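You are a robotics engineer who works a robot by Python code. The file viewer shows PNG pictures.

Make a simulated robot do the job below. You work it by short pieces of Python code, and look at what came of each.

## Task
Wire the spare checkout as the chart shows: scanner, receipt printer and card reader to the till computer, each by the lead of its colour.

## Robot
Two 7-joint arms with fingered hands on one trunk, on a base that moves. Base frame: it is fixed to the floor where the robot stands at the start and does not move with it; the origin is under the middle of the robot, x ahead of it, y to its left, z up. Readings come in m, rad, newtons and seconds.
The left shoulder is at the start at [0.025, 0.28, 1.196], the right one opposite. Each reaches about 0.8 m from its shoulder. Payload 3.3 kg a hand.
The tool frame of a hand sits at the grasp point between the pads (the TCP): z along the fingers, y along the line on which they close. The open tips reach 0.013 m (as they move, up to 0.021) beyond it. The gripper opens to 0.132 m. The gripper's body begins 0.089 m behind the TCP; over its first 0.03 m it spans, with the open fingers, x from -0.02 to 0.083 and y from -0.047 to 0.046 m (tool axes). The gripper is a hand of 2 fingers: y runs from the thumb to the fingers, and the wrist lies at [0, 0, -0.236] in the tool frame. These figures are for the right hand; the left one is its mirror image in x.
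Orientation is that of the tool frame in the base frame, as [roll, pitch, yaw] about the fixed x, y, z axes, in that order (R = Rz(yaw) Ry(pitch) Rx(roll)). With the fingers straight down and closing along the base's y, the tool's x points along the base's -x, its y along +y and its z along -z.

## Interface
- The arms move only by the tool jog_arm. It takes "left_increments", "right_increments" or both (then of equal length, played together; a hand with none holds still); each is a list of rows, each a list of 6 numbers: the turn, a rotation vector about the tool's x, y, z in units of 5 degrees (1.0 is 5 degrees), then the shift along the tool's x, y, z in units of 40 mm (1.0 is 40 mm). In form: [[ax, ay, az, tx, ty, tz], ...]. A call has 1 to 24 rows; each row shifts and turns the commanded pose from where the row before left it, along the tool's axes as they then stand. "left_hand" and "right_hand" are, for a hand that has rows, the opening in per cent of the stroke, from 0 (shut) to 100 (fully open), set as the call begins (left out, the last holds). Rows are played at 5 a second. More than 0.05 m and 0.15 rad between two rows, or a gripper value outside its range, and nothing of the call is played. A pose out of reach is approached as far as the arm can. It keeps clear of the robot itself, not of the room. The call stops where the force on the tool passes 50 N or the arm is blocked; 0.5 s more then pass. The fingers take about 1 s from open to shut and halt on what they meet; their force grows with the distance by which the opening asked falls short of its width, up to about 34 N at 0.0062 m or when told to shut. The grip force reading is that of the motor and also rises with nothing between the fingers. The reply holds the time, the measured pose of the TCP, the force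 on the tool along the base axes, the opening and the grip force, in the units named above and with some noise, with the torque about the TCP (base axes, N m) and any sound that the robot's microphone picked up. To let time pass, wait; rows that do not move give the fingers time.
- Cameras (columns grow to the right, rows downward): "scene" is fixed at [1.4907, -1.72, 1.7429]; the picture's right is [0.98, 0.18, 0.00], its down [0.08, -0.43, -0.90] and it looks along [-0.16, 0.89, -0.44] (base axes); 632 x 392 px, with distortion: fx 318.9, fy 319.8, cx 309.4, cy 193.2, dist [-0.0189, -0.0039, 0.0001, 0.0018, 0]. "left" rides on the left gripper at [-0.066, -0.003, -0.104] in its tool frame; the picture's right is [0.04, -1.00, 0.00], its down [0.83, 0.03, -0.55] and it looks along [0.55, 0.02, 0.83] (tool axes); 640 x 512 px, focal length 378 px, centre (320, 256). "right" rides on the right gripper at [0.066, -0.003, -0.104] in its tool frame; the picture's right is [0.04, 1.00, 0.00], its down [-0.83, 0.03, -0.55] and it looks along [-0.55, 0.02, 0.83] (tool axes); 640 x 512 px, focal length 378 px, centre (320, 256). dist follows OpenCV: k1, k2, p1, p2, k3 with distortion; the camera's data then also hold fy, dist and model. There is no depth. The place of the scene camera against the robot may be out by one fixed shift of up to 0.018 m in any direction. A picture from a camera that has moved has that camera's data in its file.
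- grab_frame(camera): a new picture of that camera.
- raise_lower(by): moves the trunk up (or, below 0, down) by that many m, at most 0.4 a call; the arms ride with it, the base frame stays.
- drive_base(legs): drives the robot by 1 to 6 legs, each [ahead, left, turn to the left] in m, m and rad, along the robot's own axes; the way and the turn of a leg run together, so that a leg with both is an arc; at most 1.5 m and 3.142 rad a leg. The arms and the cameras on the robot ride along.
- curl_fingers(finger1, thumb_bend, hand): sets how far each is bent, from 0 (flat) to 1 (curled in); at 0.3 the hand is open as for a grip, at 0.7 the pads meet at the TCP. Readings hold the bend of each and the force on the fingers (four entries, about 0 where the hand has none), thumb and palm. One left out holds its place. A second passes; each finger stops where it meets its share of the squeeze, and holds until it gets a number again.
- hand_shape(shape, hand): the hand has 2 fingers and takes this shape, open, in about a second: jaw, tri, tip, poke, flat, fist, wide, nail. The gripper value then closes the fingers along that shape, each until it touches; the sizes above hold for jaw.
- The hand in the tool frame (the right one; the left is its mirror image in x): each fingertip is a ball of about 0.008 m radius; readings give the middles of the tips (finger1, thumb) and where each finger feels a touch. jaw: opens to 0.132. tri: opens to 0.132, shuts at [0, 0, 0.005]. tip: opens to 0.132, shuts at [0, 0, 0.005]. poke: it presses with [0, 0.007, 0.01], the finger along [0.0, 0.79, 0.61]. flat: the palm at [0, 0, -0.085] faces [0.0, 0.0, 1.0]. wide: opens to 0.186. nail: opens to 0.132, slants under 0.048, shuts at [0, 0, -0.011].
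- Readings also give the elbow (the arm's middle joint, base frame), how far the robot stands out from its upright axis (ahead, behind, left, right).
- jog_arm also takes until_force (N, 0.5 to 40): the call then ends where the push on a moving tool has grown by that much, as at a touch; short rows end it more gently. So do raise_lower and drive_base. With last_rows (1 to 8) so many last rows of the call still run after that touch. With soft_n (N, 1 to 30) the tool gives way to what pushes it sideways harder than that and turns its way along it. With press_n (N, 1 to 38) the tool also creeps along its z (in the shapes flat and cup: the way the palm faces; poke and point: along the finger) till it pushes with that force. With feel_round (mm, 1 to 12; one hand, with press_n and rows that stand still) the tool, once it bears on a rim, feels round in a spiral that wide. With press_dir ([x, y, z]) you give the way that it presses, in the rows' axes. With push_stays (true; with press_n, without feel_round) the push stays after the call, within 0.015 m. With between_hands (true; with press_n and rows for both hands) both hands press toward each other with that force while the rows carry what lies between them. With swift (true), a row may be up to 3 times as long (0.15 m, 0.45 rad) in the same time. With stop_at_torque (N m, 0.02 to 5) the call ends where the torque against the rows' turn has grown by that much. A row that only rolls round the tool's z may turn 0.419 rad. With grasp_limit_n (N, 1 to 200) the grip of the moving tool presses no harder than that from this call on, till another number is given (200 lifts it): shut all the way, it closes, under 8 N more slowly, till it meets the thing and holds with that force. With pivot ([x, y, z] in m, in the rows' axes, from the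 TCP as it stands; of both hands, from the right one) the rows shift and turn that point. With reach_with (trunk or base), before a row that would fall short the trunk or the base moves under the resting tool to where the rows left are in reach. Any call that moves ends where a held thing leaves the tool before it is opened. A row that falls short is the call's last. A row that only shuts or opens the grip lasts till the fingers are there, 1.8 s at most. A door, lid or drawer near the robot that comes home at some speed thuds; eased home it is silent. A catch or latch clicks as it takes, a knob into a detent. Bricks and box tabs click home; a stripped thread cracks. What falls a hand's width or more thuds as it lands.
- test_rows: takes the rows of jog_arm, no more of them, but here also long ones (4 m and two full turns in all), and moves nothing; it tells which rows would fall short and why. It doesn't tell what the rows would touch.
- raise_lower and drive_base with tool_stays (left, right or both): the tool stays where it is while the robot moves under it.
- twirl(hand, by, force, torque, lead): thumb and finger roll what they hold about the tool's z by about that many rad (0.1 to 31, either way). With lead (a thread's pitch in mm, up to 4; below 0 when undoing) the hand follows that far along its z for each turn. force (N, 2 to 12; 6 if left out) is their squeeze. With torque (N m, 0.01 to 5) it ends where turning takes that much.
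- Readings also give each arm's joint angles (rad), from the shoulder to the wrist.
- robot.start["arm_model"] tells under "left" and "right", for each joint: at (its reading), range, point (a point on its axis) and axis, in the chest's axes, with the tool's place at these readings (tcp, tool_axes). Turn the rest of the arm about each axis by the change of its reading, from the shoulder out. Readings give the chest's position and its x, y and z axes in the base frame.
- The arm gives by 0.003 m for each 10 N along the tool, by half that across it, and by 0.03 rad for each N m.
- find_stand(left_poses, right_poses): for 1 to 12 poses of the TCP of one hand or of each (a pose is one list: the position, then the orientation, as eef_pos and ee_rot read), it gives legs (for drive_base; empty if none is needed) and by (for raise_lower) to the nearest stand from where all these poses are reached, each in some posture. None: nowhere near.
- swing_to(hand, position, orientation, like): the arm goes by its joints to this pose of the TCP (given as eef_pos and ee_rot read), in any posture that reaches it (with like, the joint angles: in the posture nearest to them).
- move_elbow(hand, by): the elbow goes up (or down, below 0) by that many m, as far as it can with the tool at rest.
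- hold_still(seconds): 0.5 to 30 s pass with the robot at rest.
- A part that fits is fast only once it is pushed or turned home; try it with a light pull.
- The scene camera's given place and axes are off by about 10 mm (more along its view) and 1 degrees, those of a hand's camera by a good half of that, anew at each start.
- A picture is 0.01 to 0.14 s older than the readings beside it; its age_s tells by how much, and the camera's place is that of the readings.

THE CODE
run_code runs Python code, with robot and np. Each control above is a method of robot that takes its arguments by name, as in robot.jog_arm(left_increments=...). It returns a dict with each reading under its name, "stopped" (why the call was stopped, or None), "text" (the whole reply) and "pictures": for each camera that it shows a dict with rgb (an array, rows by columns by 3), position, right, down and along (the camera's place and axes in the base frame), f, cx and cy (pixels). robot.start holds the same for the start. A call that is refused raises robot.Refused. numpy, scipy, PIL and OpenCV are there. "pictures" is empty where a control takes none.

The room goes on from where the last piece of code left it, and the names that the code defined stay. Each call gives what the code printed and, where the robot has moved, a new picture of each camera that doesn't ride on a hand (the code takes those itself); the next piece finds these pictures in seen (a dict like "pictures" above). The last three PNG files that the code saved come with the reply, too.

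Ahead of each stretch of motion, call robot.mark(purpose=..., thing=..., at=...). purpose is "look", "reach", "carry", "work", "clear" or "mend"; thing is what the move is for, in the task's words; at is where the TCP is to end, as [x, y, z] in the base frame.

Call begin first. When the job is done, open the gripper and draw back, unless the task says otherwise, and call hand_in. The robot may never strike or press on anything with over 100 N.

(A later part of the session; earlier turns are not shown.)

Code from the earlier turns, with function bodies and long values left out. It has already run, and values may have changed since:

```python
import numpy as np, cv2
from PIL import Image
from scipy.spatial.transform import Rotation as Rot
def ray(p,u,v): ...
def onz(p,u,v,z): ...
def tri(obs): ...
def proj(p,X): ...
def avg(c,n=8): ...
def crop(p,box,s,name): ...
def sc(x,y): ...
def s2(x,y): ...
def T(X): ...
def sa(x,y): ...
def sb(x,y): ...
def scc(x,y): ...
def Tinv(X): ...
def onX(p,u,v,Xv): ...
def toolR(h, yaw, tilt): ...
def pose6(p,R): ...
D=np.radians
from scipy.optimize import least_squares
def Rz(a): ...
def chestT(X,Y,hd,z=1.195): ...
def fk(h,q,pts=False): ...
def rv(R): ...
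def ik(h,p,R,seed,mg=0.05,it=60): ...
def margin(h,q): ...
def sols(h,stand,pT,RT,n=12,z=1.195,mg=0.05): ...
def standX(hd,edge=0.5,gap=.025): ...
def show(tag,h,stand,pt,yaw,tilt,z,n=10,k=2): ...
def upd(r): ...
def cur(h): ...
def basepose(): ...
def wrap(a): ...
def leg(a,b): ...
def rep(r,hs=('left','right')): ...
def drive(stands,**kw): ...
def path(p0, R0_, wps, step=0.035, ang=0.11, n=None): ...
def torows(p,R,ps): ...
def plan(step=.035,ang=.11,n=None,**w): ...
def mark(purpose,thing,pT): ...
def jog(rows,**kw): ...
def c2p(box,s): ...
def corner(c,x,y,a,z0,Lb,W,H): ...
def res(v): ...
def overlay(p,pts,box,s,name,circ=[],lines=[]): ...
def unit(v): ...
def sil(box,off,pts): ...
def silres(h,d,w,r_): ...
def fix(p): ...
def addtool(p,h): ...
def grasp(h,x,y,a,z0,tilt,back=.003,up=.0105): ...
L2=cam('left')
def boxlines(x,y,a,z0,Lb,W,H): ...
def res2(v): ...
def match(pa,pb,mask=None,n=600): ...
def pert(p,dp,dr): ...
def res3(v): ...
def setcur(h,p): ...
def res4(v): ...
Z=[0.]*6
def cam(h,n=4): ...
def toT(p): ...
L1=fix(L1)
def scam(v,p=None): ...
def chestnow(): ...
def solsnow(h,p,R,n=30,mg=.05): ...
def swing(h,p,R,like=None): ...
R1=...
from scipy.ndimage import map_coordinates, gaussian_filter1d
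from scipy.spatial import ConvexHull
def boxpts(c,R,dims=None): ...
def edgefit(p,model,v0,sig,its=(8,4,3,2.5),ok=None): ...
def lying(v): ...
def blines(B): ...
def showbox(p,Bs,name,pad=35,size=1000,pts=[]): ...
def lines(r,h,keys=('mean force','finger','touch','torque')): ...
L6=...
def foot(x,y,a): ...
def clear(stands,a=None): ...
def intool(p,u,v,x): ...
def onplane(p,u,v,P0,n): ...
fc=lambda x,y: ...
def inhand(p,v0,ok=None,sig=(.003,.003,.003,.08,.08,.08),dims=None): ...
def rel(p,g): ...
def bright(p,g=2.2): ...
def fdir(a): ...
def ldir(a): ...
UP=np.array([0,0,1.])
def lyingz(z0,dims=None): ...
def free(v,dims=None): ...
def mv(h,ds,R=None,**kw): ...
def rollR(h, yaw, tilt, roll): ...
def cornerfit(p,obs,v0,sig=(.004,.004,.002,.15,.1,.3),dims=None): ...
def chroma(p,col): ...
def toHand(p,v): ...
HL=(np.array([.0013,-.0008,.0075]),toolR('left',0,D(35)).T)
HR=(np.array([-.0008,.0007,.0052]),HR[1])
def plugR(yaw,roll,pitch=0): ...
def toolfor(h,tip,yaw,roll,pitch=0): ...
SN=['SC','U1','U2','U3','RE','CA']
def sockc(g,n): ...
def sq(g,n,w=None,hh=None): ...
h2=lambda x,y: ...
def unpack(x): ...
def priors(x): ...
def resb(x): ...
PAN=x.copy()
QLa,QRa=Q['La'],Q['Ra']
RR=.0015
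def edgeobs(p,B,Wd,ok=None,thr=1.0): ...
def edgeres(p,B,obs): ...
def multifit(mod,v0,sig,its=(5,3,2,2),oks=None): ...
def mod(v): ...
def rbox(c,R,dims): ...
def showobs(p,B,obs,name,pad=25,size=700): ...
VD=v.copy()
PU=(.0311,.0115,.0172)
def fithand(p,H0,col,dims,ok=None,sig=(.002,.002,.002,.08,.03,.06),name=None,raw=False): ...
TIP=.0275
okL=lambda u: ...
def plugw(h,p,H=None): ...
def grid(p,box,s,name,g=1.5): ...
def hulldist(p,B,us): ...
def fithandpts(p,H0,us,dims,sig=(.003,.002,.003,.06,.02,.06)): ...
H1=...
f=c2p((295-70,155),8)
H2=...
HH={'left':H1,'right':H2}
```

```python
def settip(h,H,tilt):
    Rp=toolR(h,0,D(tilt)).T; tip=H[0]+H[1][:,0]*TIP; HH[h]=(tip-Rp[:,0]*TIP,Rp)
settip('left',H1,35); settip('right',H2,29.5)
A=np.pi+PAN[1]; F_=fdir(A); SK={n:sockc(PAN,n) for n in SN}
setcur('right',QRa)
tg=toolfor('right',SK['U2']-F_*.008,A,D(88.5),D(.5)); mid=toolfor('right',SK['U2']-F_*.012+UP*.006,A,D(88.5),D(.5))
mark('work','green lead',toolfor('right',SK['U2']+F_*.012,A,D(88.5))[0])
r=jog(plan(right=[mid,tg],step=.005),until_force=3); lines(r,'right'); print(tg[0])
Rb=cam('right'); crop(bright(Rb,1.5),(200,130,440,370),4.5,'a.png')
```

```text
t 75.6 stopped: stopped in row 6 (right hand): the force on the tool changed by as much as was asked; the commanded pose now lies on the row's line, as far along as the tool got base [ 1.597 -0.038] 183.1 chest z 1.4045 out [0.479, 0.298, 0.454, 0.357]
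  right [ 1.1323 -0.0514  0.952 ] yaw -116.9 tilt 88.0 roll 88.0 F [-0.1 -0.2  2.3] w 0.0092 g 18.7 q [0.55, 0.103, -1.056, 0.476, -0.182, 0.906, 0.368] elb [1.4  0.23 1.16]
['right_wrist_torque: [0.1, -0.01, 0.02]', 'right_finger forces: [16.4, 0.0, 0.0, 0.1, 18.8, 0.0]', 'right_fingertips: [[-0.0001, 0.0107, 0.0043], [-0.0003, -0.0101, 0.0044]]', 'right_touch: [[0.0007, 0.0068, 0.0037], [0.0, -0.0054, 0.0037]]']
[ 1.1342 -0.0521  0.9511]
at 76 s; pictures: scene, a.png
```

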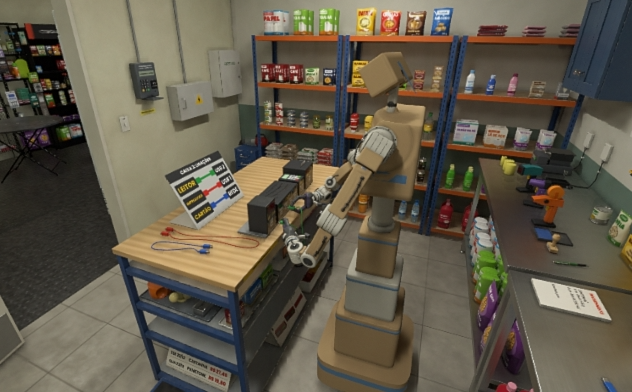

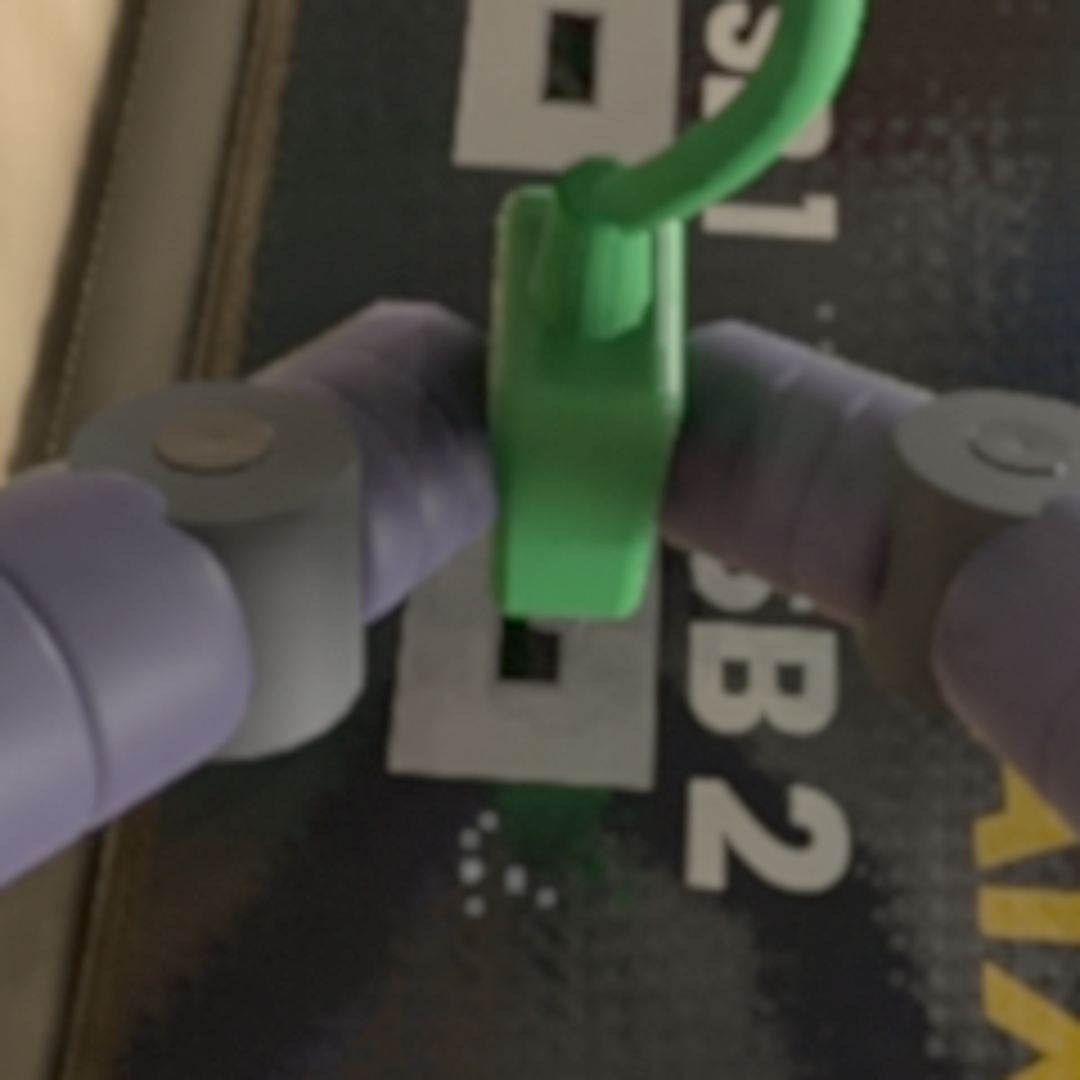

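```python
HOLE={'SC':(.0136,.0059),'U1':(.0136,.0059),'U2':(.0136,.0059),'U3':(.0136,.0059),'PR':(.0136,.0059),'RE':(.0134,.0094),'CA':(.0134,.0094)}
def rect(n,w,hh): c=SK[n]; l=ldir(PAN[1]); return [c+l*i*w/2+UP*j*hh/2 for i,j in [(-1,-1),(1,-1),(1,1),(-1,1)]]
def panelfit(p,socks,name=None,its=(7,4,2.5,2),sp=.003,sr=.004):
    rgb=p['rgb'].astype(float); g=rgb.mean(2); v=np.zeros(6)
    sat=(rgb.max(2)-rgb.min(2))/(g+1); neutral=(sat<.45)&(rgb[...,0]>=rgb[...,2]-1)&(rgb[...,0]>=rgb[...,1]-2)
    for Wd in its:
        q=pert(p,v[:3],v[3:]); obs=[]
        for n in socks:
            for (w,hh),pol in [((PAN[3],PAN[4]),-1),(HOLE[n],1)]:
                C=rect(n,w,hh); U=[proj(q,X) for X in C]; cen=np.mean(U,0)
                if (SK[n]-q['position'])@q['along']<.03: continue
                for i in range(4):
                    a,b=U[i],U[(i+1)%4]; Ln=np.linalg.norm(b-a); nn=np.array([b[1]-a[1],a[0]-b[0]])/Ln; nn*=np.sign(nn@(a-cen))
                    for t in np.linspace(.12,.88,max(3,min(30,int(Ln/2.5)))):
                        u=a+t*(b-a)
                        if not(6<u[0]<633 and 6<u[1]<505): continue
                        ss_=np.arange(-Wd-2,Wd+2.01,.125); pts=u+ss_[:,None]*nn
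                        gr=pol*gaussian_filter1d(map_coordinates(g,[pts[:,1],pts[:,0]],order=1,mode='nearest'),6,order=1)[16:-16]*8; k=gr.argmax(); e=u+ss_[16+k]*nn
                        m=(e+pol*nn*2.5).round().astype(int).clip([0,0],[639,511])
                        if 0<k<len(gr)-1 and gr[k]>5 and neutral[m[1],m[0]]: obs.append((C[i],C[(i+1)%4],e))
        def rs(w):
            q=pert(p,w[:3],w[3:]); o=[]
            for X,Y,e in obs:
                a,b=proj(q,X),proj(q,Y); d=unit(b-a); o.append(d[0]*(e-a)[1]-d[1]*(e-a)[0])
            return np.r_[o,w[:3]/sp,w[3:]/sr]
        s=least_squares(rs,v,loss='soft_l1' if Wd>3.5 else 'cauchy',f_scale=.6,x_scale=.001); v=s.x
    q=pert(p,v[:3],v[3:]); print('panel fit',(v[:3]*1e3).round(1),np.degrees(v[3:]).round(2),len(obs),round(np.median(np.abs(s.fun)),2))
    if name:
        ls=[(C[i],C[(i+1)%4]) for n in socks for C in [rect(n,PAN[3],PAN[4]),rect(n,*HOLE[n])] for i in range(4)]
        h=p['h']; t,R=q['tool']; Rw=R@HH[h][1]; c=t+R@HH[h][0]
        overlay(bright(q,1.5),[],(220,130,420,350),4.5,name,lines=ls+blines(boxpts(c+Rw[:,0]*(TIP-.006),Rw,(.012,.0045,.012))))
    return q
def offs(h,q,n):
    tip,e=plugw(h,q); d=tip-SK[n]; print('tip: out %.1f  +Y %.1f  up %.1f mm'%(-d@F_*1e3,d@ldir(PAN[1])*1e3,d[2]*1e3),'roll,pitch,yaw-err',e[0].round(1),e[1].round(1),np.degrees(wrap(D(e[2])-A)).round(1)); return d
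Qb=panelfit(Rb,['U1','U2','U3'],'a.png'); offs('right',Qb,'U2')
```

```text
panel fit [-0.2  0.9  0.9] [0.02 0.01 0.22] 300 0.25
tip: out 6.2  +Y 0.2  up 1.3 mm roll,pitch,yaw-err 88.2 0.7 0.5
at 76 s; pictures: a.png
```

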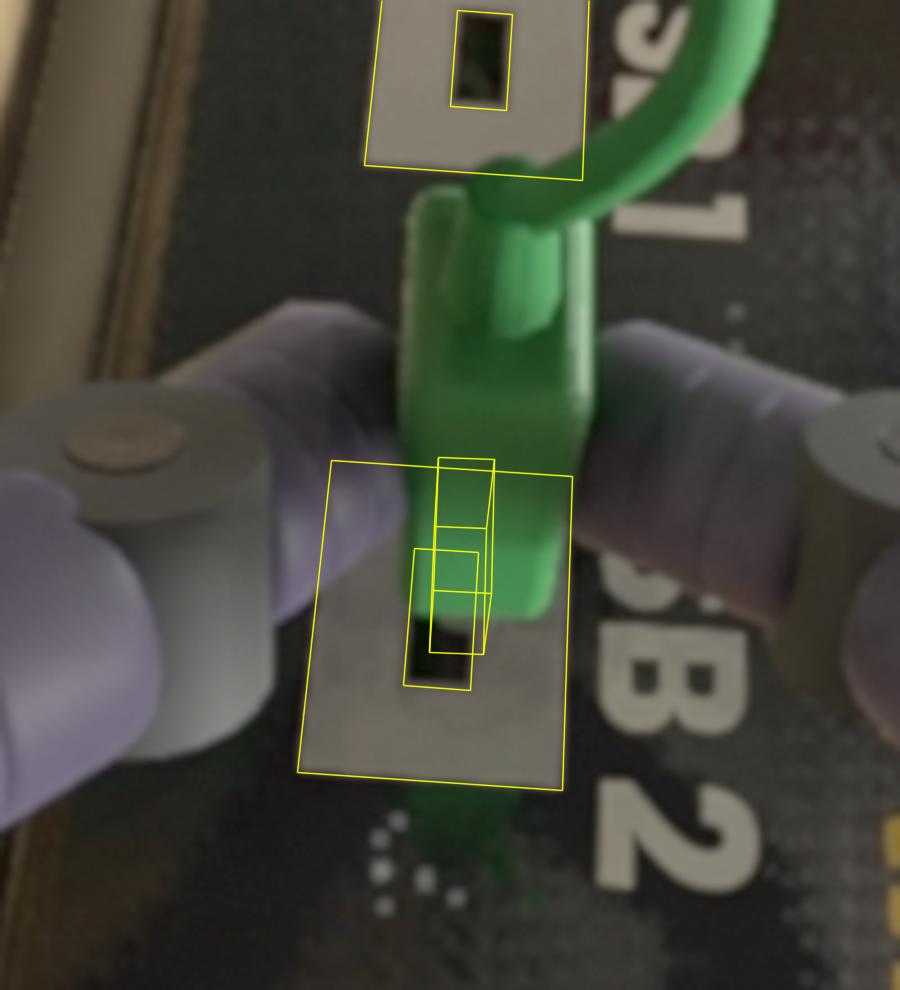

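```python
def local(p,u,g,z0,H):
    o,d=ray(p,*u); Rr=Rz(g[2]); o=Rr.T@(o-np.array([g[0],g[1],z0+H/2])); d=Rr.T@d
    return [round(float(((hh-o[2])/d[2]*d[0]+o[0])*1e3),1) for hh in (.004,.005,.006,.007)]
a_,b_=pert(L1,VD[10:13],np.zeros(3)),pert(L2,VD[13:16],np.zeros(3))
print(local(a_,c2p((160,90),9)(1108,778),VD[:3],VD[6],.0172),local(b_,c2p((180,100),6)(890,728),VD[:3],VD[6],.0172))
R1f=fix(R1); vv,O,s=multifit(lambda v:[(R1f,rbox(np.array([v[0],v[1],.9017+.0086]),Rz(v[2]),PU))],[.7213,.2637,-.88],[.005,.005,.1]); print(vv,local(R1f,h2(643,215),vv,.9017,.0172))
```

```text
[26.3, 24.9, 23.4, 22.0] [26.6, 24.6, 22.6, 20.6]
[ 0.7199  0.2639 -0.8807] [25.7, 24.6, 23.5, 22.4]
at 76 s; pictures: none, as the robot has not moved
```

```python
setcur('right',Qb)
RO,PI=D(87),D(1.8)
wp=[toolfor('right',SK['U2']+F_*d,A,RO,PI) for d in [-.0055,-.003,-.001,.001,.003,.005,.007,.009,.011,.013,.015,.017]]
r=jog({'right_increments':torows(*cur('right'),wp)},until_force=6); lines(r,'right')
Rb=cam('right'); Qb=panelfit(Rb,['U1','U2','U3'],'a.png'); offs('right',Qb,'U2')
```

```text
t 77.8 stopped: stopped in row 9 (right hand): the force on the tool changed by as much as was asked; the commanded pose now lies on the row's line, as far along as the tool got base [ 1.597 -0.038] 183.1 chest z 1.4044 out [0.488, 0.298, 0.454, 0.353]
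  right [ 1.1238 -0.0529  0.9503] yaw -118.8 tilt 86.7 roll 86.7 F [-0.5 -0.6 -1.2] w 0.0101 g 34.1 q [0.572, 0.091, -1.051, 0.45, -0.201, 0.883, 0.38] elb [1.39 0.23 1.17]
['right_wrist_torque: [0.03, -0.04, -0.03]', 'right_finger forces: [29.6, 0.0, 0.0, 0.1, 31.4, 0.0]', 'right_fingertips: [[-0.0001, 0.0107, 0.0043], [-0.0003, -0.0101, 0.0044]]', 'right_touch: [[0.0, 0.0074, 0.0042], [-0.0003, -0.0051, 0.0044]]']
panel fit [0.1 0.3 1.4] [-0.07 -0.    0.04] 301 0.24
tip: out -3.6  +Y 0.4  up -0.2 mm roll,pitch,yaw-err 87.4 2.0 -0.1
at 78 s; pictures: scene, a.png
```

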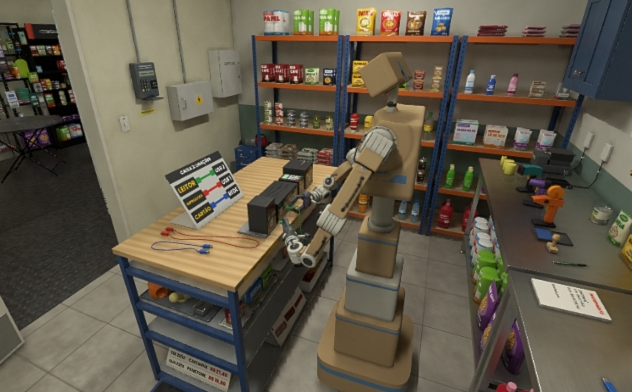

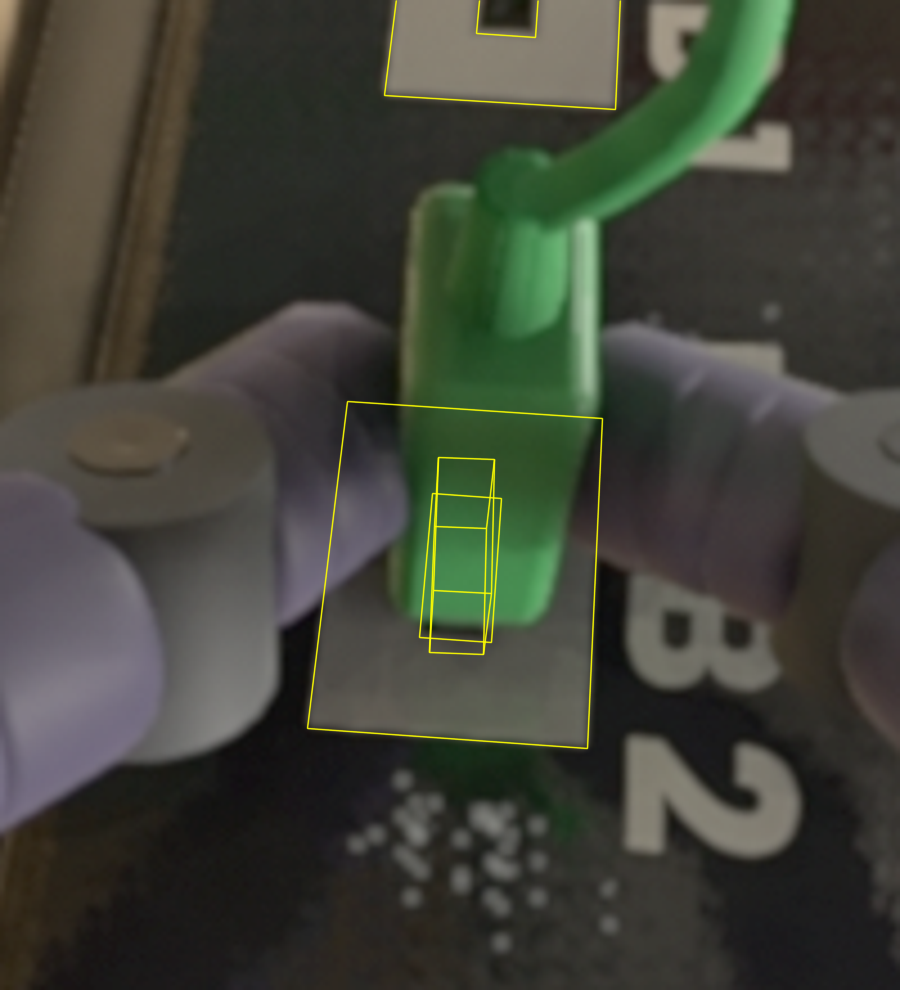

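```python
def pdir(h): return [float(k) for k in cur(h)[1].T@F_]
r=jog({'right_increments':[Z]*4},press_n=14,press_dir=pdir('right')); lines(r,'right')
Rb=cam('right'); Qb=panelfit(Rb,['U1','U2','U3'],'a.png'); offs('right',Qb,'U2')
La=cam('left'); crop(bright(La,1.4),(200,0,520,160),3,'b.png')
S3=avg('scene',8); crop(S3,(265,185,325,235),16,'c.png')
```

```text
t 79.0 stopped: None base [ 1.597 -0.038] 183.1 chest z 1.4039 out [0.491, 0.298, 0.452, 0.342]
  right [ 1.1217 -0.0521  0.9505] yaw -118.6 tilt 86.6 roll 86.5 F [15.   2.7  3.7] w 0.0103 g 33.9 q [0.628, 0.01, -1.11, 0.258, -0.148, 0.986, 0.445] elb [1.38 0.21 1.18]
['right_mean force: [10.8, 0.13, 1.78]', 'right_wrist_torque: [0.09, -0.19, -0.04]', 'right_finger forces: [31.5, 0.1, 0.0, 0.0, 37.4, 0.1]', 'right_fingertips: [[-0.0001, 0.0107, 0.0043], [-0.0002, -0.0091, 0.0029]]', 'right_touch: [[0.0001, 0.0072, 0.003], [0.0, -0.0049, 0.003]]']
panel fit [-1.3  0.5  1. ] [ 0.02 -0.    0.12] 306 0.25
tip: out -6.2  +Y -0.6  up -0.7 mm roll,pitch,yaw-err 87.4 2.4 0.2
at 79 s; pictures: scene, a.png, b.png, c.png
```

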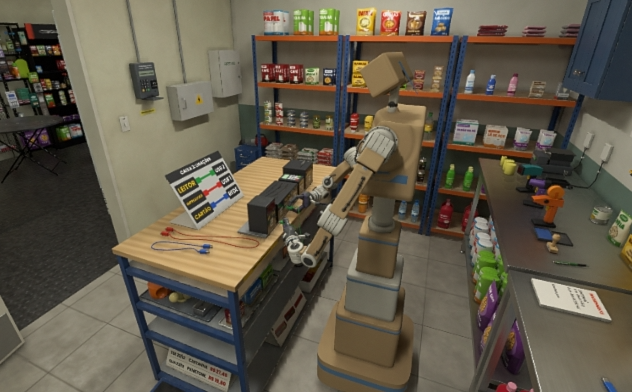

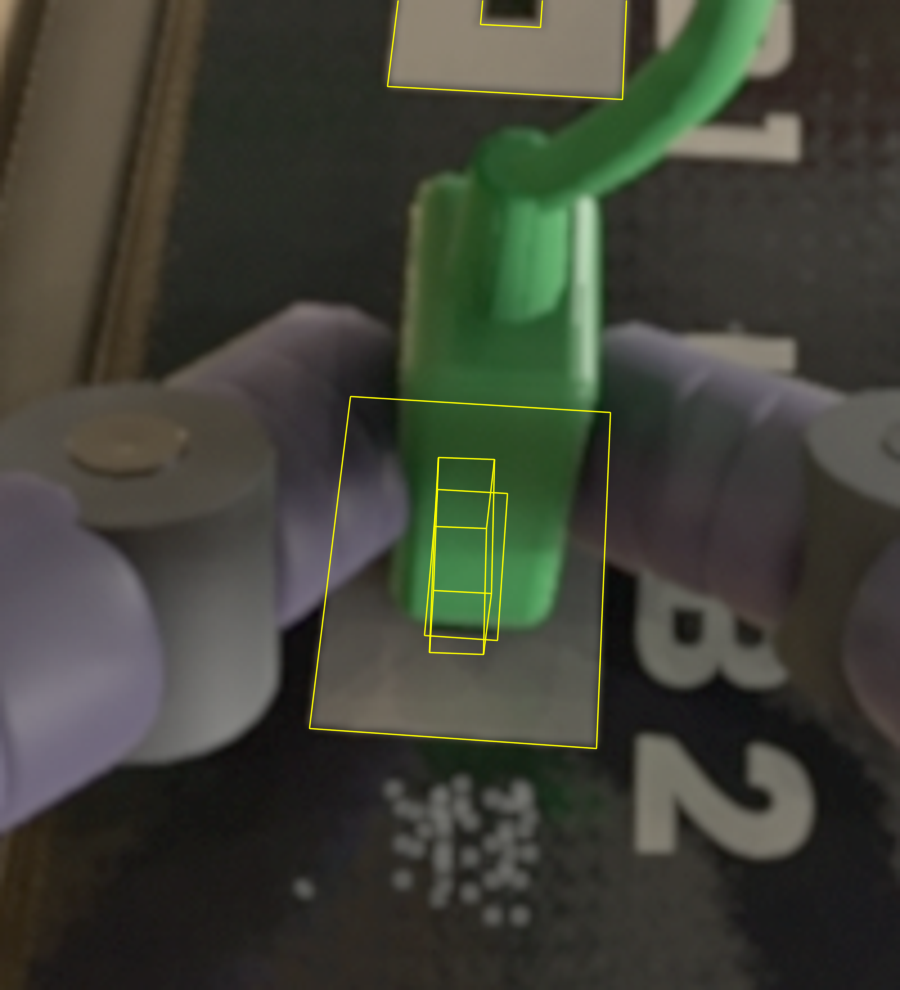

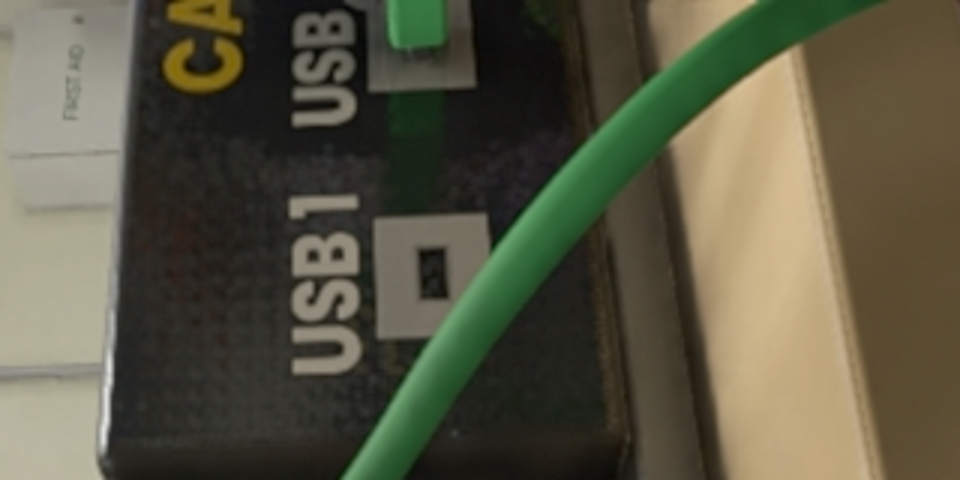

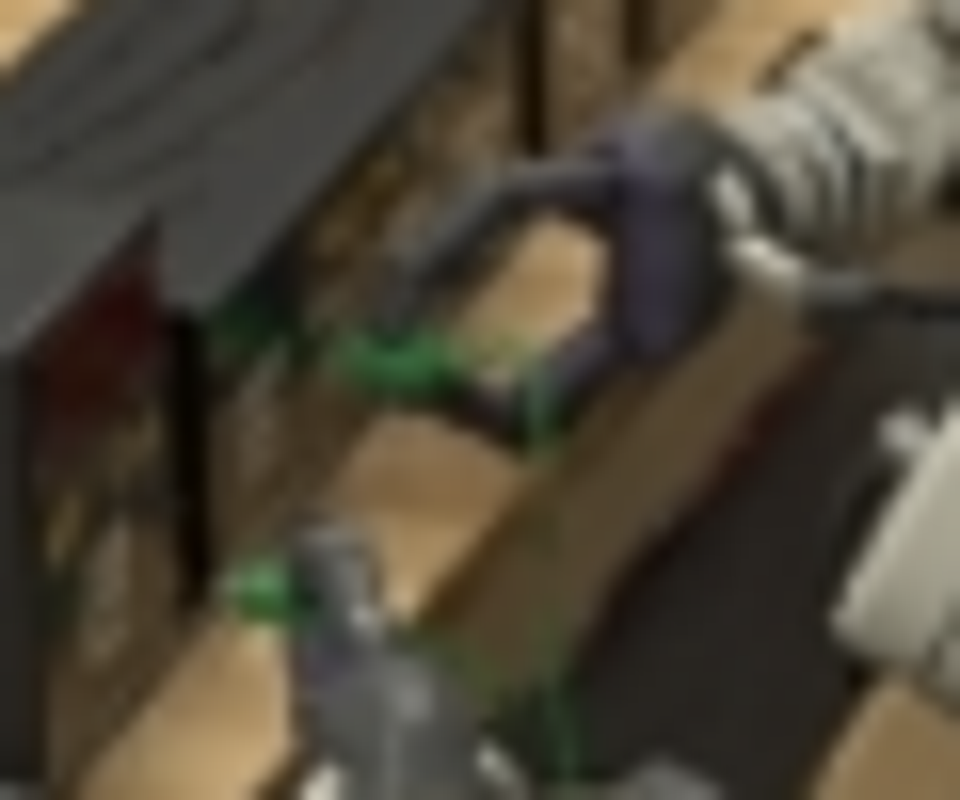

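```python
La=cam('left',10); QL=panelfit(La,['SC','U1','U2'])
t,R=Qb['tool']; Rw=R@HH['right'][1]; c=t+R@HH['right'][0]
seat=rbox(SK['U2']-F_*PU[0]/2,plugR(A,D(90)),PU)
overlay(bright(QL,1.6),[],(305,0,375,45),16,'a.png',lines=blines(boxpts(SK['U2']-F_*PU[0]/2,plugR(A,D(90)),PU))+[(C[i],C[(i+1)%4]) for C in [rect('U2',*HOLE['U2'])] for i in range(4)])
crop(bright(QL,1.6),(305,0,375,45),16,'b.png')
Image.fromarray(grid(Qb,(285,150,365,300),7,None,1.8)).save('c.png')
for g in [0,.002,.004,.006,.008,.01]: print(g,proj(QL,SK['U2']-F_*(g+.0005)-ldir(PAN[1])*.0082))
```

```text
panel fit [-1.1 -0.5  1.7] [-0.04 -0.01 -0.1 ] 169 0.13
0 [339.9168  20.5643]
0.002 [339.9522  17.5799]
0.004 [339.988   14.5488]
0.006 [340.0245  11.4698]
0.008 [340.0615   8.3418]
0.01 [340.0991   5.1636]
at 79 s; pictures: a.png, b.png, c.png
```

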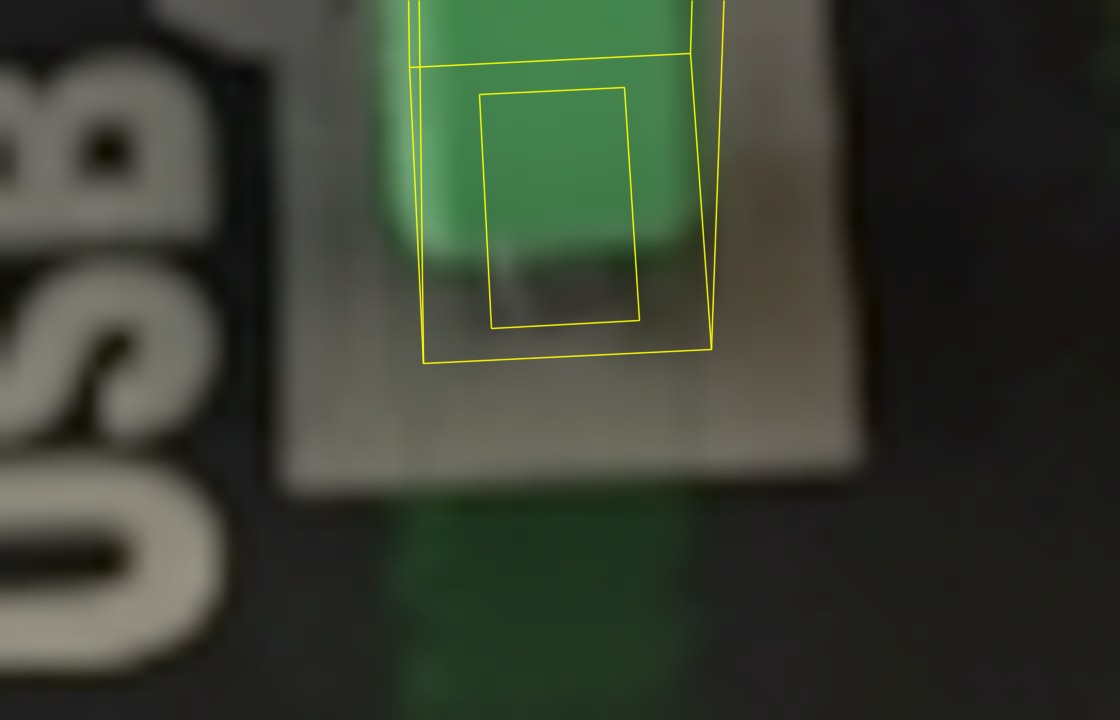

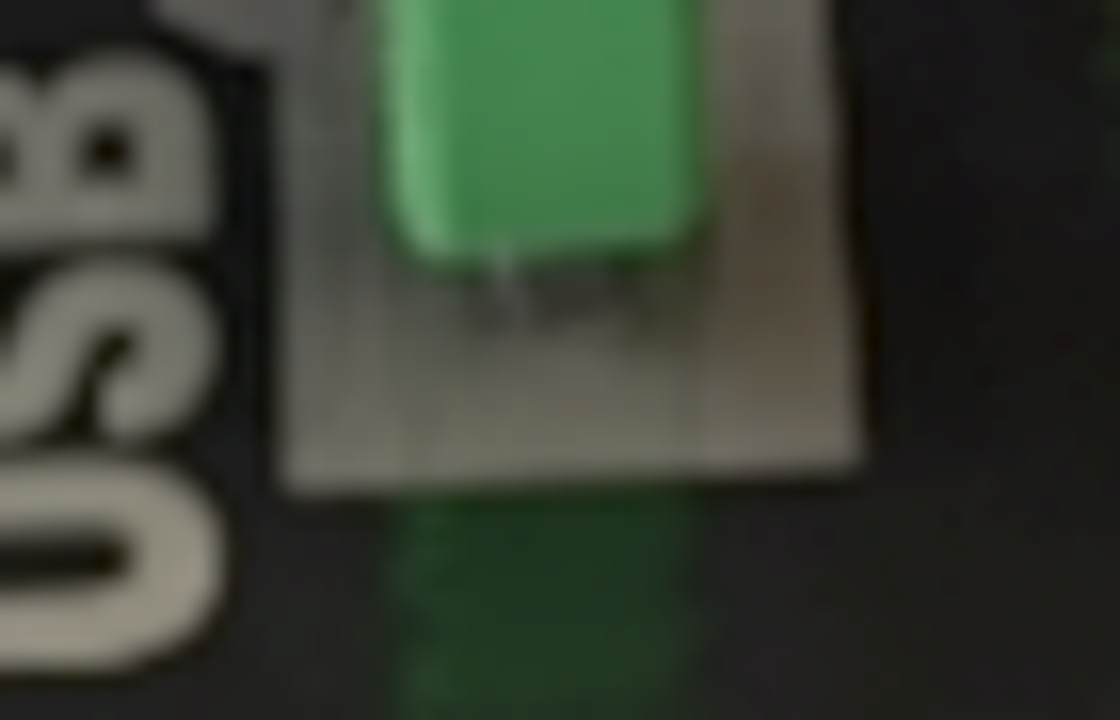

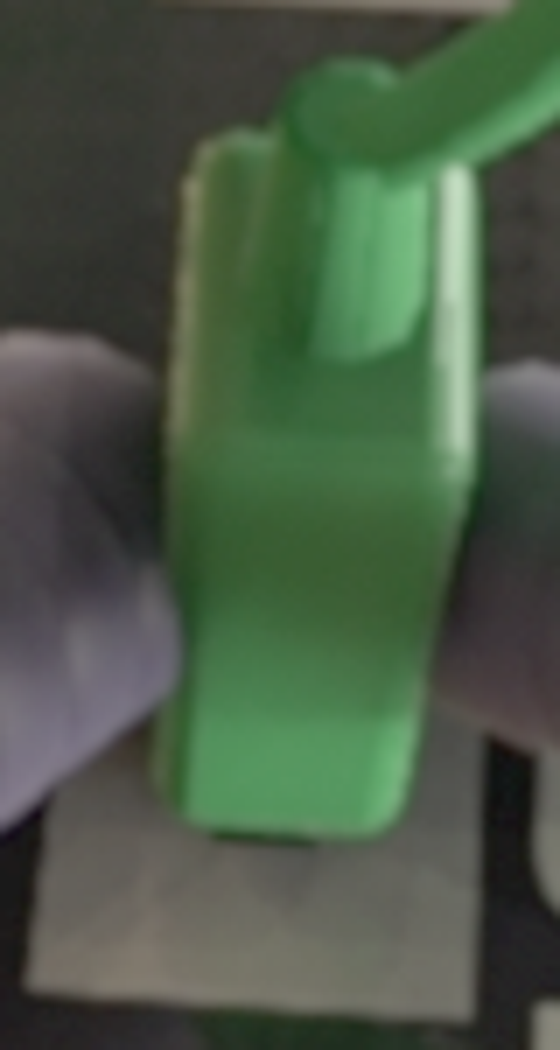

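```python
r=upd(robot.raise_lower(by=-0.09,tool_stays='both')); rep(r); lines(r,'right')
r=jog({'right_increments':[Z]*5},press_n=24,press_dir=pdir('right')); lines(r,'right')
Rb=cam('right'); Qb=panelfit(Rb,['U1','U2','U3'],'a.png'); offs('right',Qb,'U2')
La=cam('left',10); QL=panelfit(La,['SC','U1','U2']); crop(bright(QL,1.6),(305,0,375,45),16,'b.png')
for g in [0,.002,.004]: print(g,proj(QL,SK['U2']-F_*(g+.0005)-ldir(PAN[1])*.0082))
```

```text
t 80.9 stopped: None base [ 1.597 -0.038] 183.1 chest z 1.3169 out [0.491, 0.298, 0.552, 0.435]
  left [ 1.1812 -0.2426  0.9675] yaw 129.1 tilt 90.0 roll 89.8 F [-0.  -0.3 -0.4] w 0.017 g 34.6 q [0.745, 0.845, -1.927, 1.414, 0.89, 0.452, 1.148] elb [ 1.47 -0.53  1.16]
  right [ 1.1216 -0.052   0.951 ] yaw -118.6 tilt 86.6 roll 86.5 F [ 7.1  1.2 -3.2] w 0.0104 g 34.3 q [0.463, 0.347, -0.874, 1.182, -0.316, 0.428, 0.447] elb [1.42 0.31 1.07]
['right_wrist_torque: [-0.06, -0.05, -0.03]', 'right_finger forces: [30.1, 0.0, 0.1, 0.1, 33.3, 0.1]', 'right_fingertips: [[-0.0001, 0.0107, 0.0043], [-0.0002, -0.0091, 0.0029]]', 'right_touch: [[0.0006, 0.0067, 0.0041], [0.0003, -0.0046, 0.0031]]']
t 82.1 stopped: None base [ 1.597 -0.038] 183.1 chest z 1.3157 out [0.496, 0.298, 0.55, 0.431]
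  right [ 1.1161 -0.0529  0.9507] yaw -118.3 tilt 86.6 roll 86.5 F [20.6  4.4 -1.9] w 0.0104 g 34.0 q [0.492, 0.332, -0.881, 1.131, -0.332, 0.45, 0.45] elb [1.41 0.3  1.08]
['right_mean force: [15.83, -0.47, -1.38]', 'right_wrist_torque: [0.04, -0.12, 0.06]', 'right_finger forces: [31.3, 0.1, 0.1, 0.1, 38.3, 0.1]', 'right_fingertips: [[0.0008, 0.0112, 0.003], [-0.0002, -0.0091, 0.0029]]', 'right_touch: [[0.0007, 0.0072, 0.0042], [0.0002, -0.0049, 0.0028]]']
panel fit [ 0.3 -0.3  0.3] [0.03 0.02 0.04] 281 0.24
tip: out -11.1  +Y -0.2  up -0.6 mm roll,pitch,yaw-err 87.4 2.5 0.5
panel fit [-1.  -0.5  1.6] [-0.05 -0.01 -0.04] 160 0.14
0 [340.5261  21.6527]
0.002 [340.5645  18.683 ]
0.004 [340.6034  15.6668]
at 82 s; pictures: scene, a.png, b.png
```

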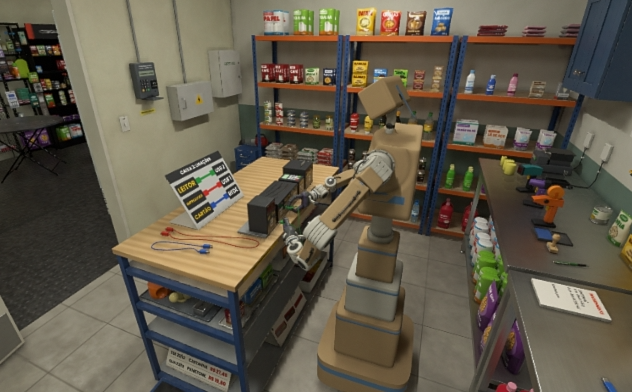

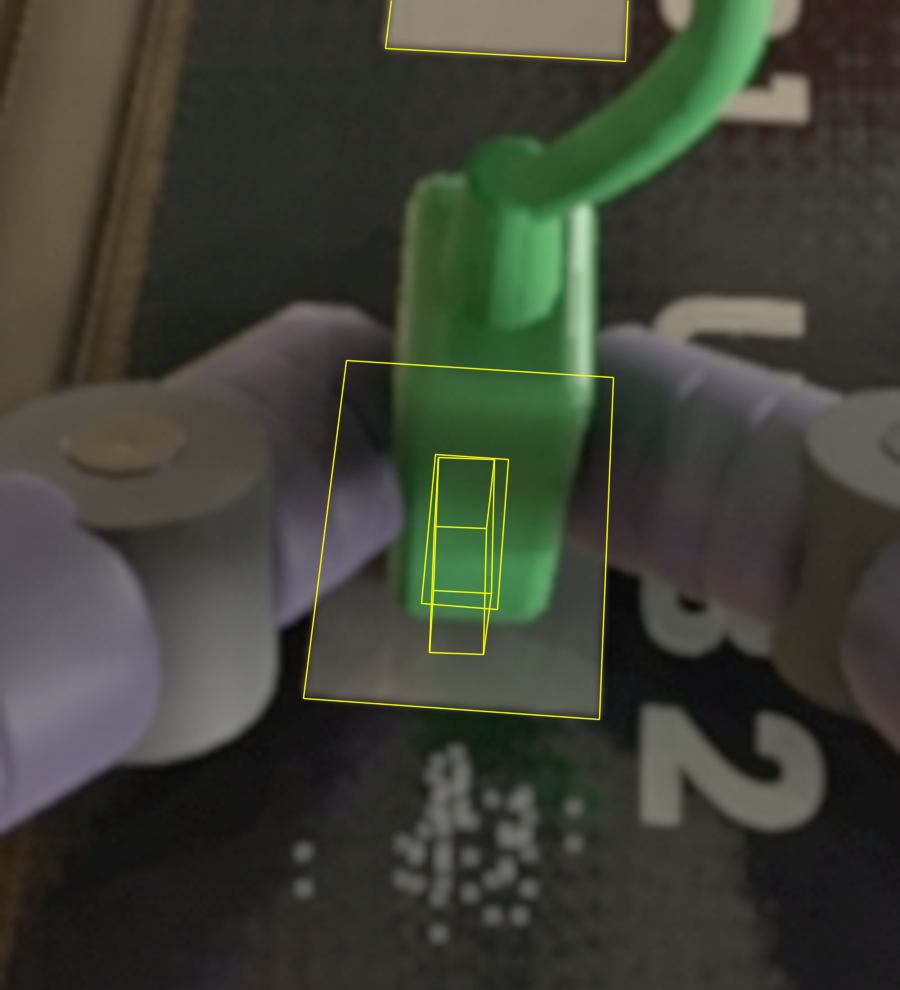

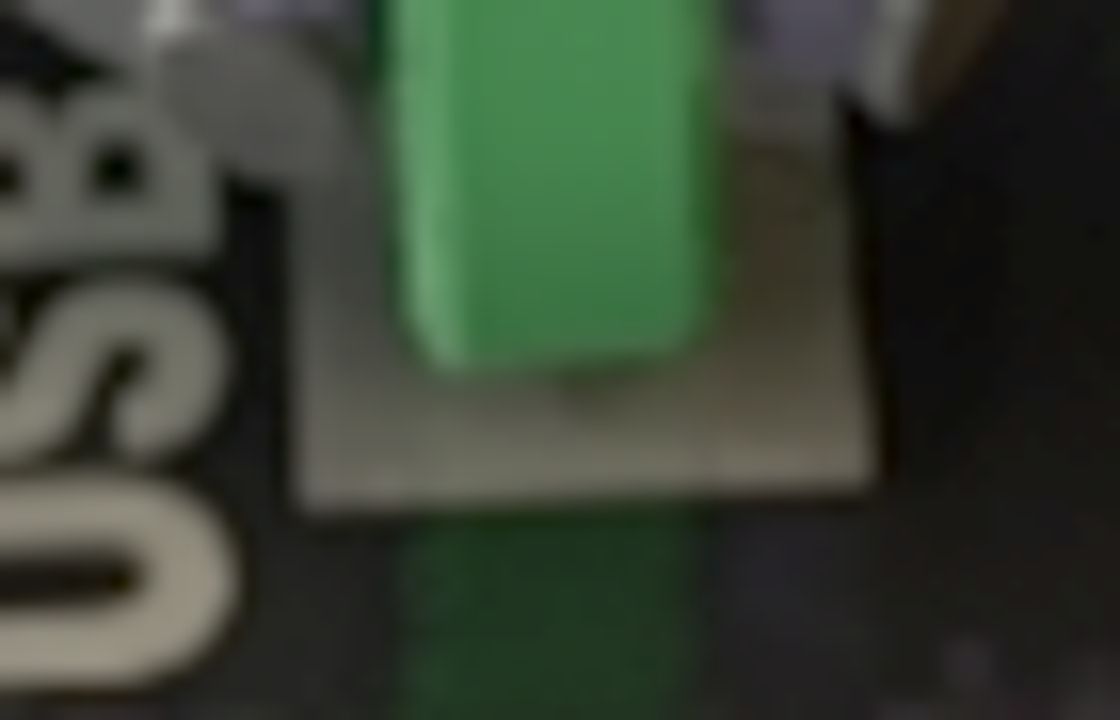

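```python
print([k for k in r.keys() if not k.startswith(('left','right'))], r['text'][-400:])
r=jog({'right_increments':[Z]*4},press_n=3.5,press_dir=[-k for k in pdir('right')]); lines(r,'right')
Rb=cam('right'); Qb=panelfit(Rb,['U1','U2','U3'],'a.png'); offs('right',Qb,'U2')
La=cam('left',10); QL=panelfit(La,['SC','U1','U2']); crop(bright(QL,1.6),(305,0,375,45),12,'b.png')
```

```text
['stopped', 'text', 't', 'trunk travel left (down, up)', 'robot x, y, heading', 'stands out', 'chest position', 'chest axes', 'heard', 'pictures'] 0.332, 0.45, 0.45]
right_elbow: [1.4418, 0.0314, 1.0788]
right joints allow a turn about the tool's z of: [3.665, -4.712]
trunk travel left (down, up): [-0.596, 0.165]
robot x, y, heading: [1.5611, -0.3393, 3.005]
stands out: [0.496, 0.298, 0.55, 0.431]
chest position: [1.5606, -0.3407, 1.3157]
chest axes: [[-0.9904, 0.1381, -0.005], [-0.1381, -0.9904, -0.0002], [-0.0049, 0.0005, 1.0]]
heard: snap
t 83.4 stopped: None base [ 1.597 -0.038] 183.1 chest z 1.3176 out [0.493, 0.298, 0.552, 0.437]
  right [ 1.1199 -0.0514  0.9512] yaw -119.4 tilt 86.6 roll 86.6 F [-10.6  -1.3  -5.5] w 0.01 g 33.7 q [0.447, 0.354, -0.866, 1.213, -0.305, 0.407, 0.442] elb [1.42 0.31 1.07]
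['right_mean force: [0.05, 0.06, -3.11]', 'right_wrist_torque: [-0.01, -0.07, -0.01]', 'right_finger forces: [28.8, 0.1, 0.0, 0.1, 33.6, 0.1]', 'right_fingertips: [[0.0, 0.0106, 0.0041], [0.0001, -0.0098, 0.0042]]', 'right_touch: [[0.0, 0.0062, 0.0045], [0.0002, -0.0061, 0.004]]']
panel fit [ 0.7 -1.   0.2] [0.07 0.01 0.11] 291 0.25
tip: out -8.1  +Y 0.6  up 0.5 mm roll,pitch,yaw-err 87.2 2.0 -0.5
panel fit [-1.4 -0.5 -1.1] [-0.1  -0.03 -0.06] 160 0.13
at 83 s; pictures: scene, a.png, b.png
```

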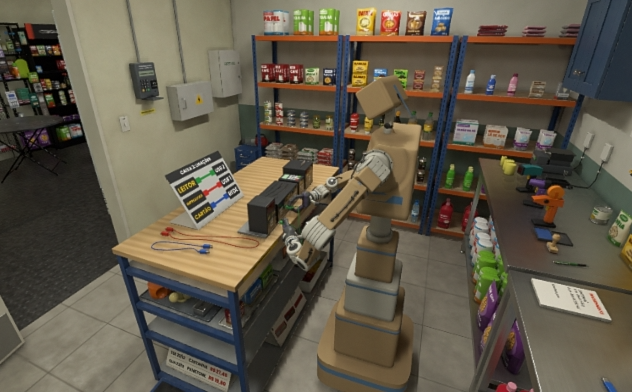

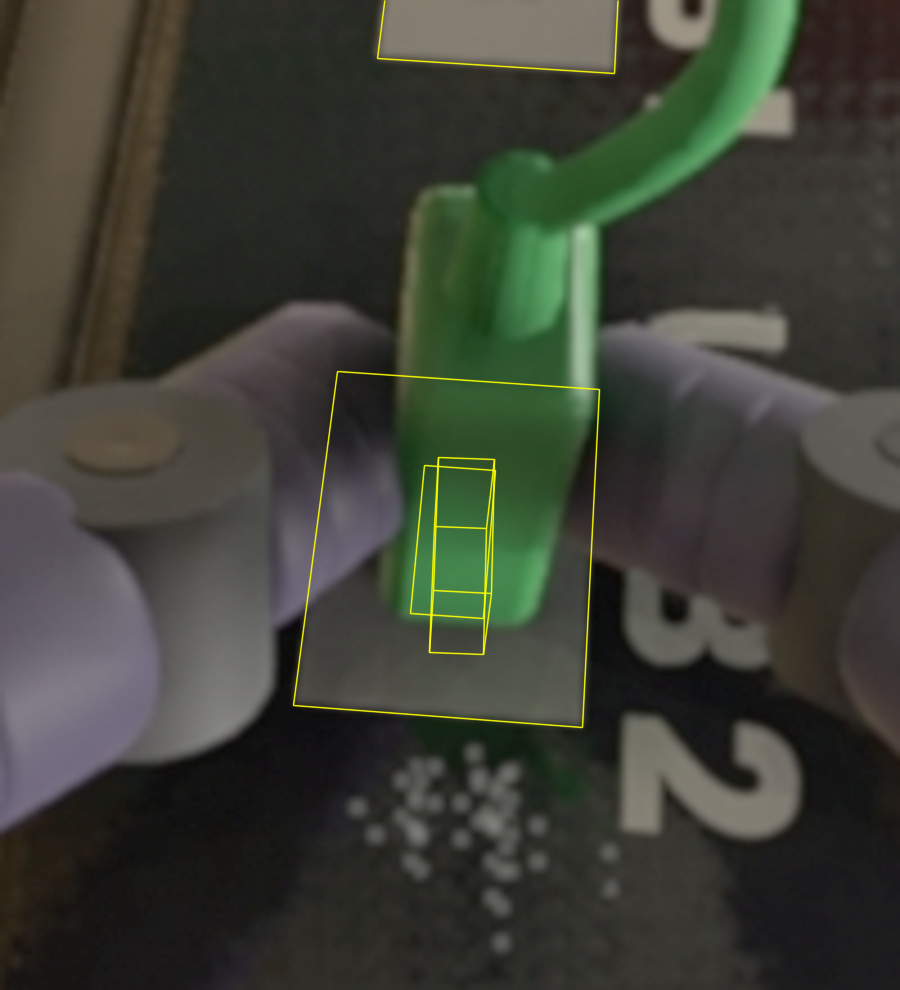

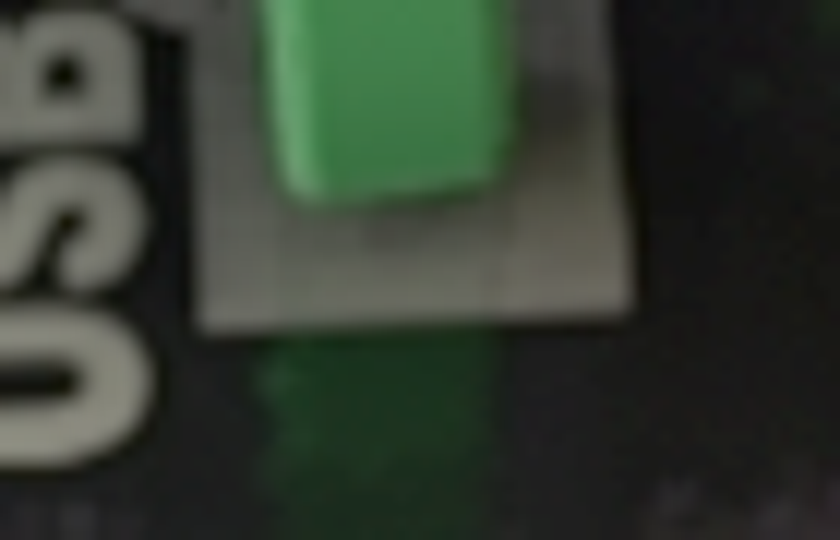

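```python
_rep=rep
def rep(r,hs=('left','right')):
    _rep(r,hs)
    if r.get('heard'): print('   HEARD',r['heard'])
r=mv('right',[F_*.002-UP*.0005,F_*.004-UP*.0007,F_*.004-UP*.0007,F_*.004-UP*.0007]); lines(r,'right')
La=cam('left',10); QL=panelfit(La,['SC','U1','U2']); crop(bright(QL,1.6),(305,0,375,45),12,'b.png')
Rb=cam('right'); Qb=panelfit(Rb,['U1','U2','U3']); offs('right',Qb,'U2')
```

```text
t 84.3 stopped: None base [ 1.597 -0.038] 183.1 chest z 1.3167 out [0.493, 0.298, 0.552, 0.435]
  right [ 1.1199 -0.0515  0.951 ] yaw -119.1 tilt 86.6 roll 86.5 F [-2.8  0.1 -4.1] w 0.0102 g 34.1 q [0.456, 0.349, -0.867, 1.196, -0.312, 0.417, 0.443] elb [1.42 0.31 1.07]
['right_mean force: [-3.72, 0.04, -4.28]', 'right_wrist_torque: [0.01, -0.06, 0.0]', 'right_finger forces: [29.5, 0.1, 0.1, 0.0, 33.7, 0.0]', 'right_fingertips: [[0.0, 0.0106, 0.0041], [0.0002, -0.0102, 0.0032]]', 'right_touch: [[0.0002, 0.0075, 0.0038], [0.0008, -0.0056, 0.0028]]']
panel fit [-1.6 -0.5 -1.1] [-0.11 -0.03 -0.15] 162 0.13
panel fit [-0.4 -0.1 -0.7] [0.07 0.01 0.05] 289 0.25
tip: out -8.0  +Y 0.4  up 0.2 mm roll,pitch,yaw-err 87.3 2.2 -0.2
at 84 s; pictures: scene, b.png
```

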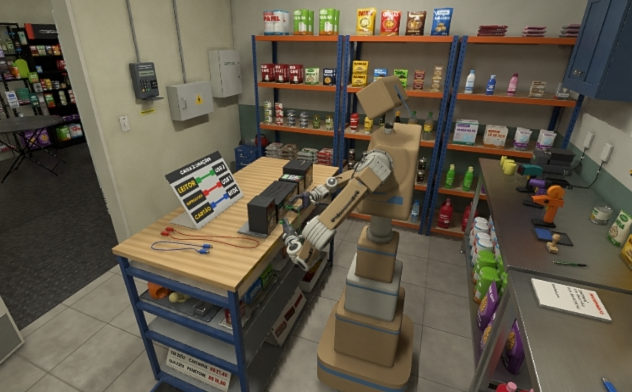

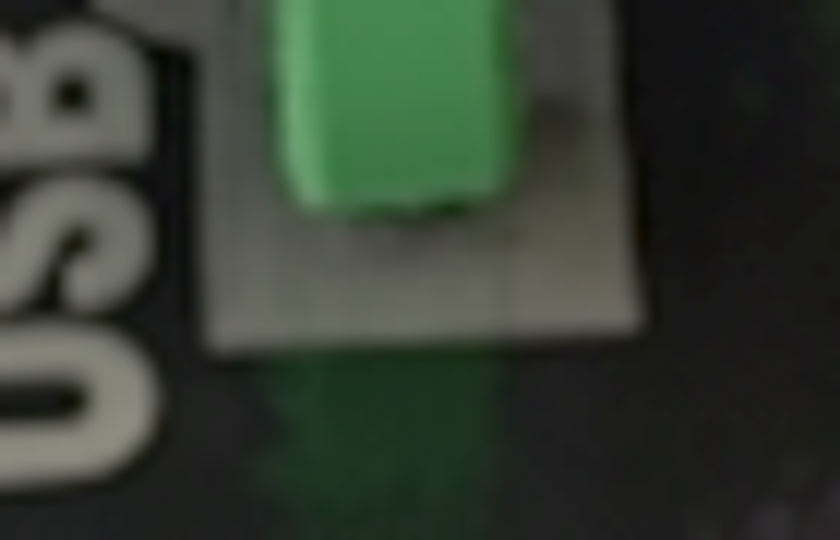

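```python
r=jog({'right_increments':[Z]*4},press_n=20,press_dir=pdir('right')); lines(r,'right')
La=cam('left',10); QL=panelfit(La,['SC','U1','U2']); crop(bright(QL,1.6),(305,0,375,45),12,'b.png')
Rb=cam('right'); Qb=panelfit(Rb,['U1','U2','U3']); offs('right',Qb,'U2')
```

```text
t 85.4 stopped: None base [ 1.597 -0.038] 183.1 chest z 1.3162 out [0.496, 0.298, 0.549, 0.431]
  right [ 1.1151 -0.053   0.9503] yaw -118.2 tilt 86.7 roll 86.6 F [18.5  3.8 -0.8] w 0.0103 g 34.3 q [0.49, 0.332, -0.878, 1.131, -0.333, 0.452, 0.447] elb [1.41 0.31 1.08]
['right_mean force: [11.44, 0.18, -2.98]', 'right_wrist_torque: [0.06, -0.13, 0.04]', 'right_finger forces: [31.6, 0.1, 0.0, 0.1, 38.7, 0.1]', 'right_fingertips: [[-0.0001, 0.0108, 0.0028], [0.0002, -0.0102, 0.0032]]', 'right_touch: [[0.0009, 0.007, 0.0039], [-0.0001, -0.0049, 0.0035]]']
panel fit [-1.   0.7  0.4] [-0.13 -0.03 -0.05] 162 0.13
panel fit [-0.2 -0.5  1.3] [-0.06  0.01  0.07] 282 0.25
tip: out -11.0  +Y -0.2  up -0.5 mm roll,pitch,yaw-err 87.5 2.4 0.5
at 85 s; pictures: scene, b.png
```

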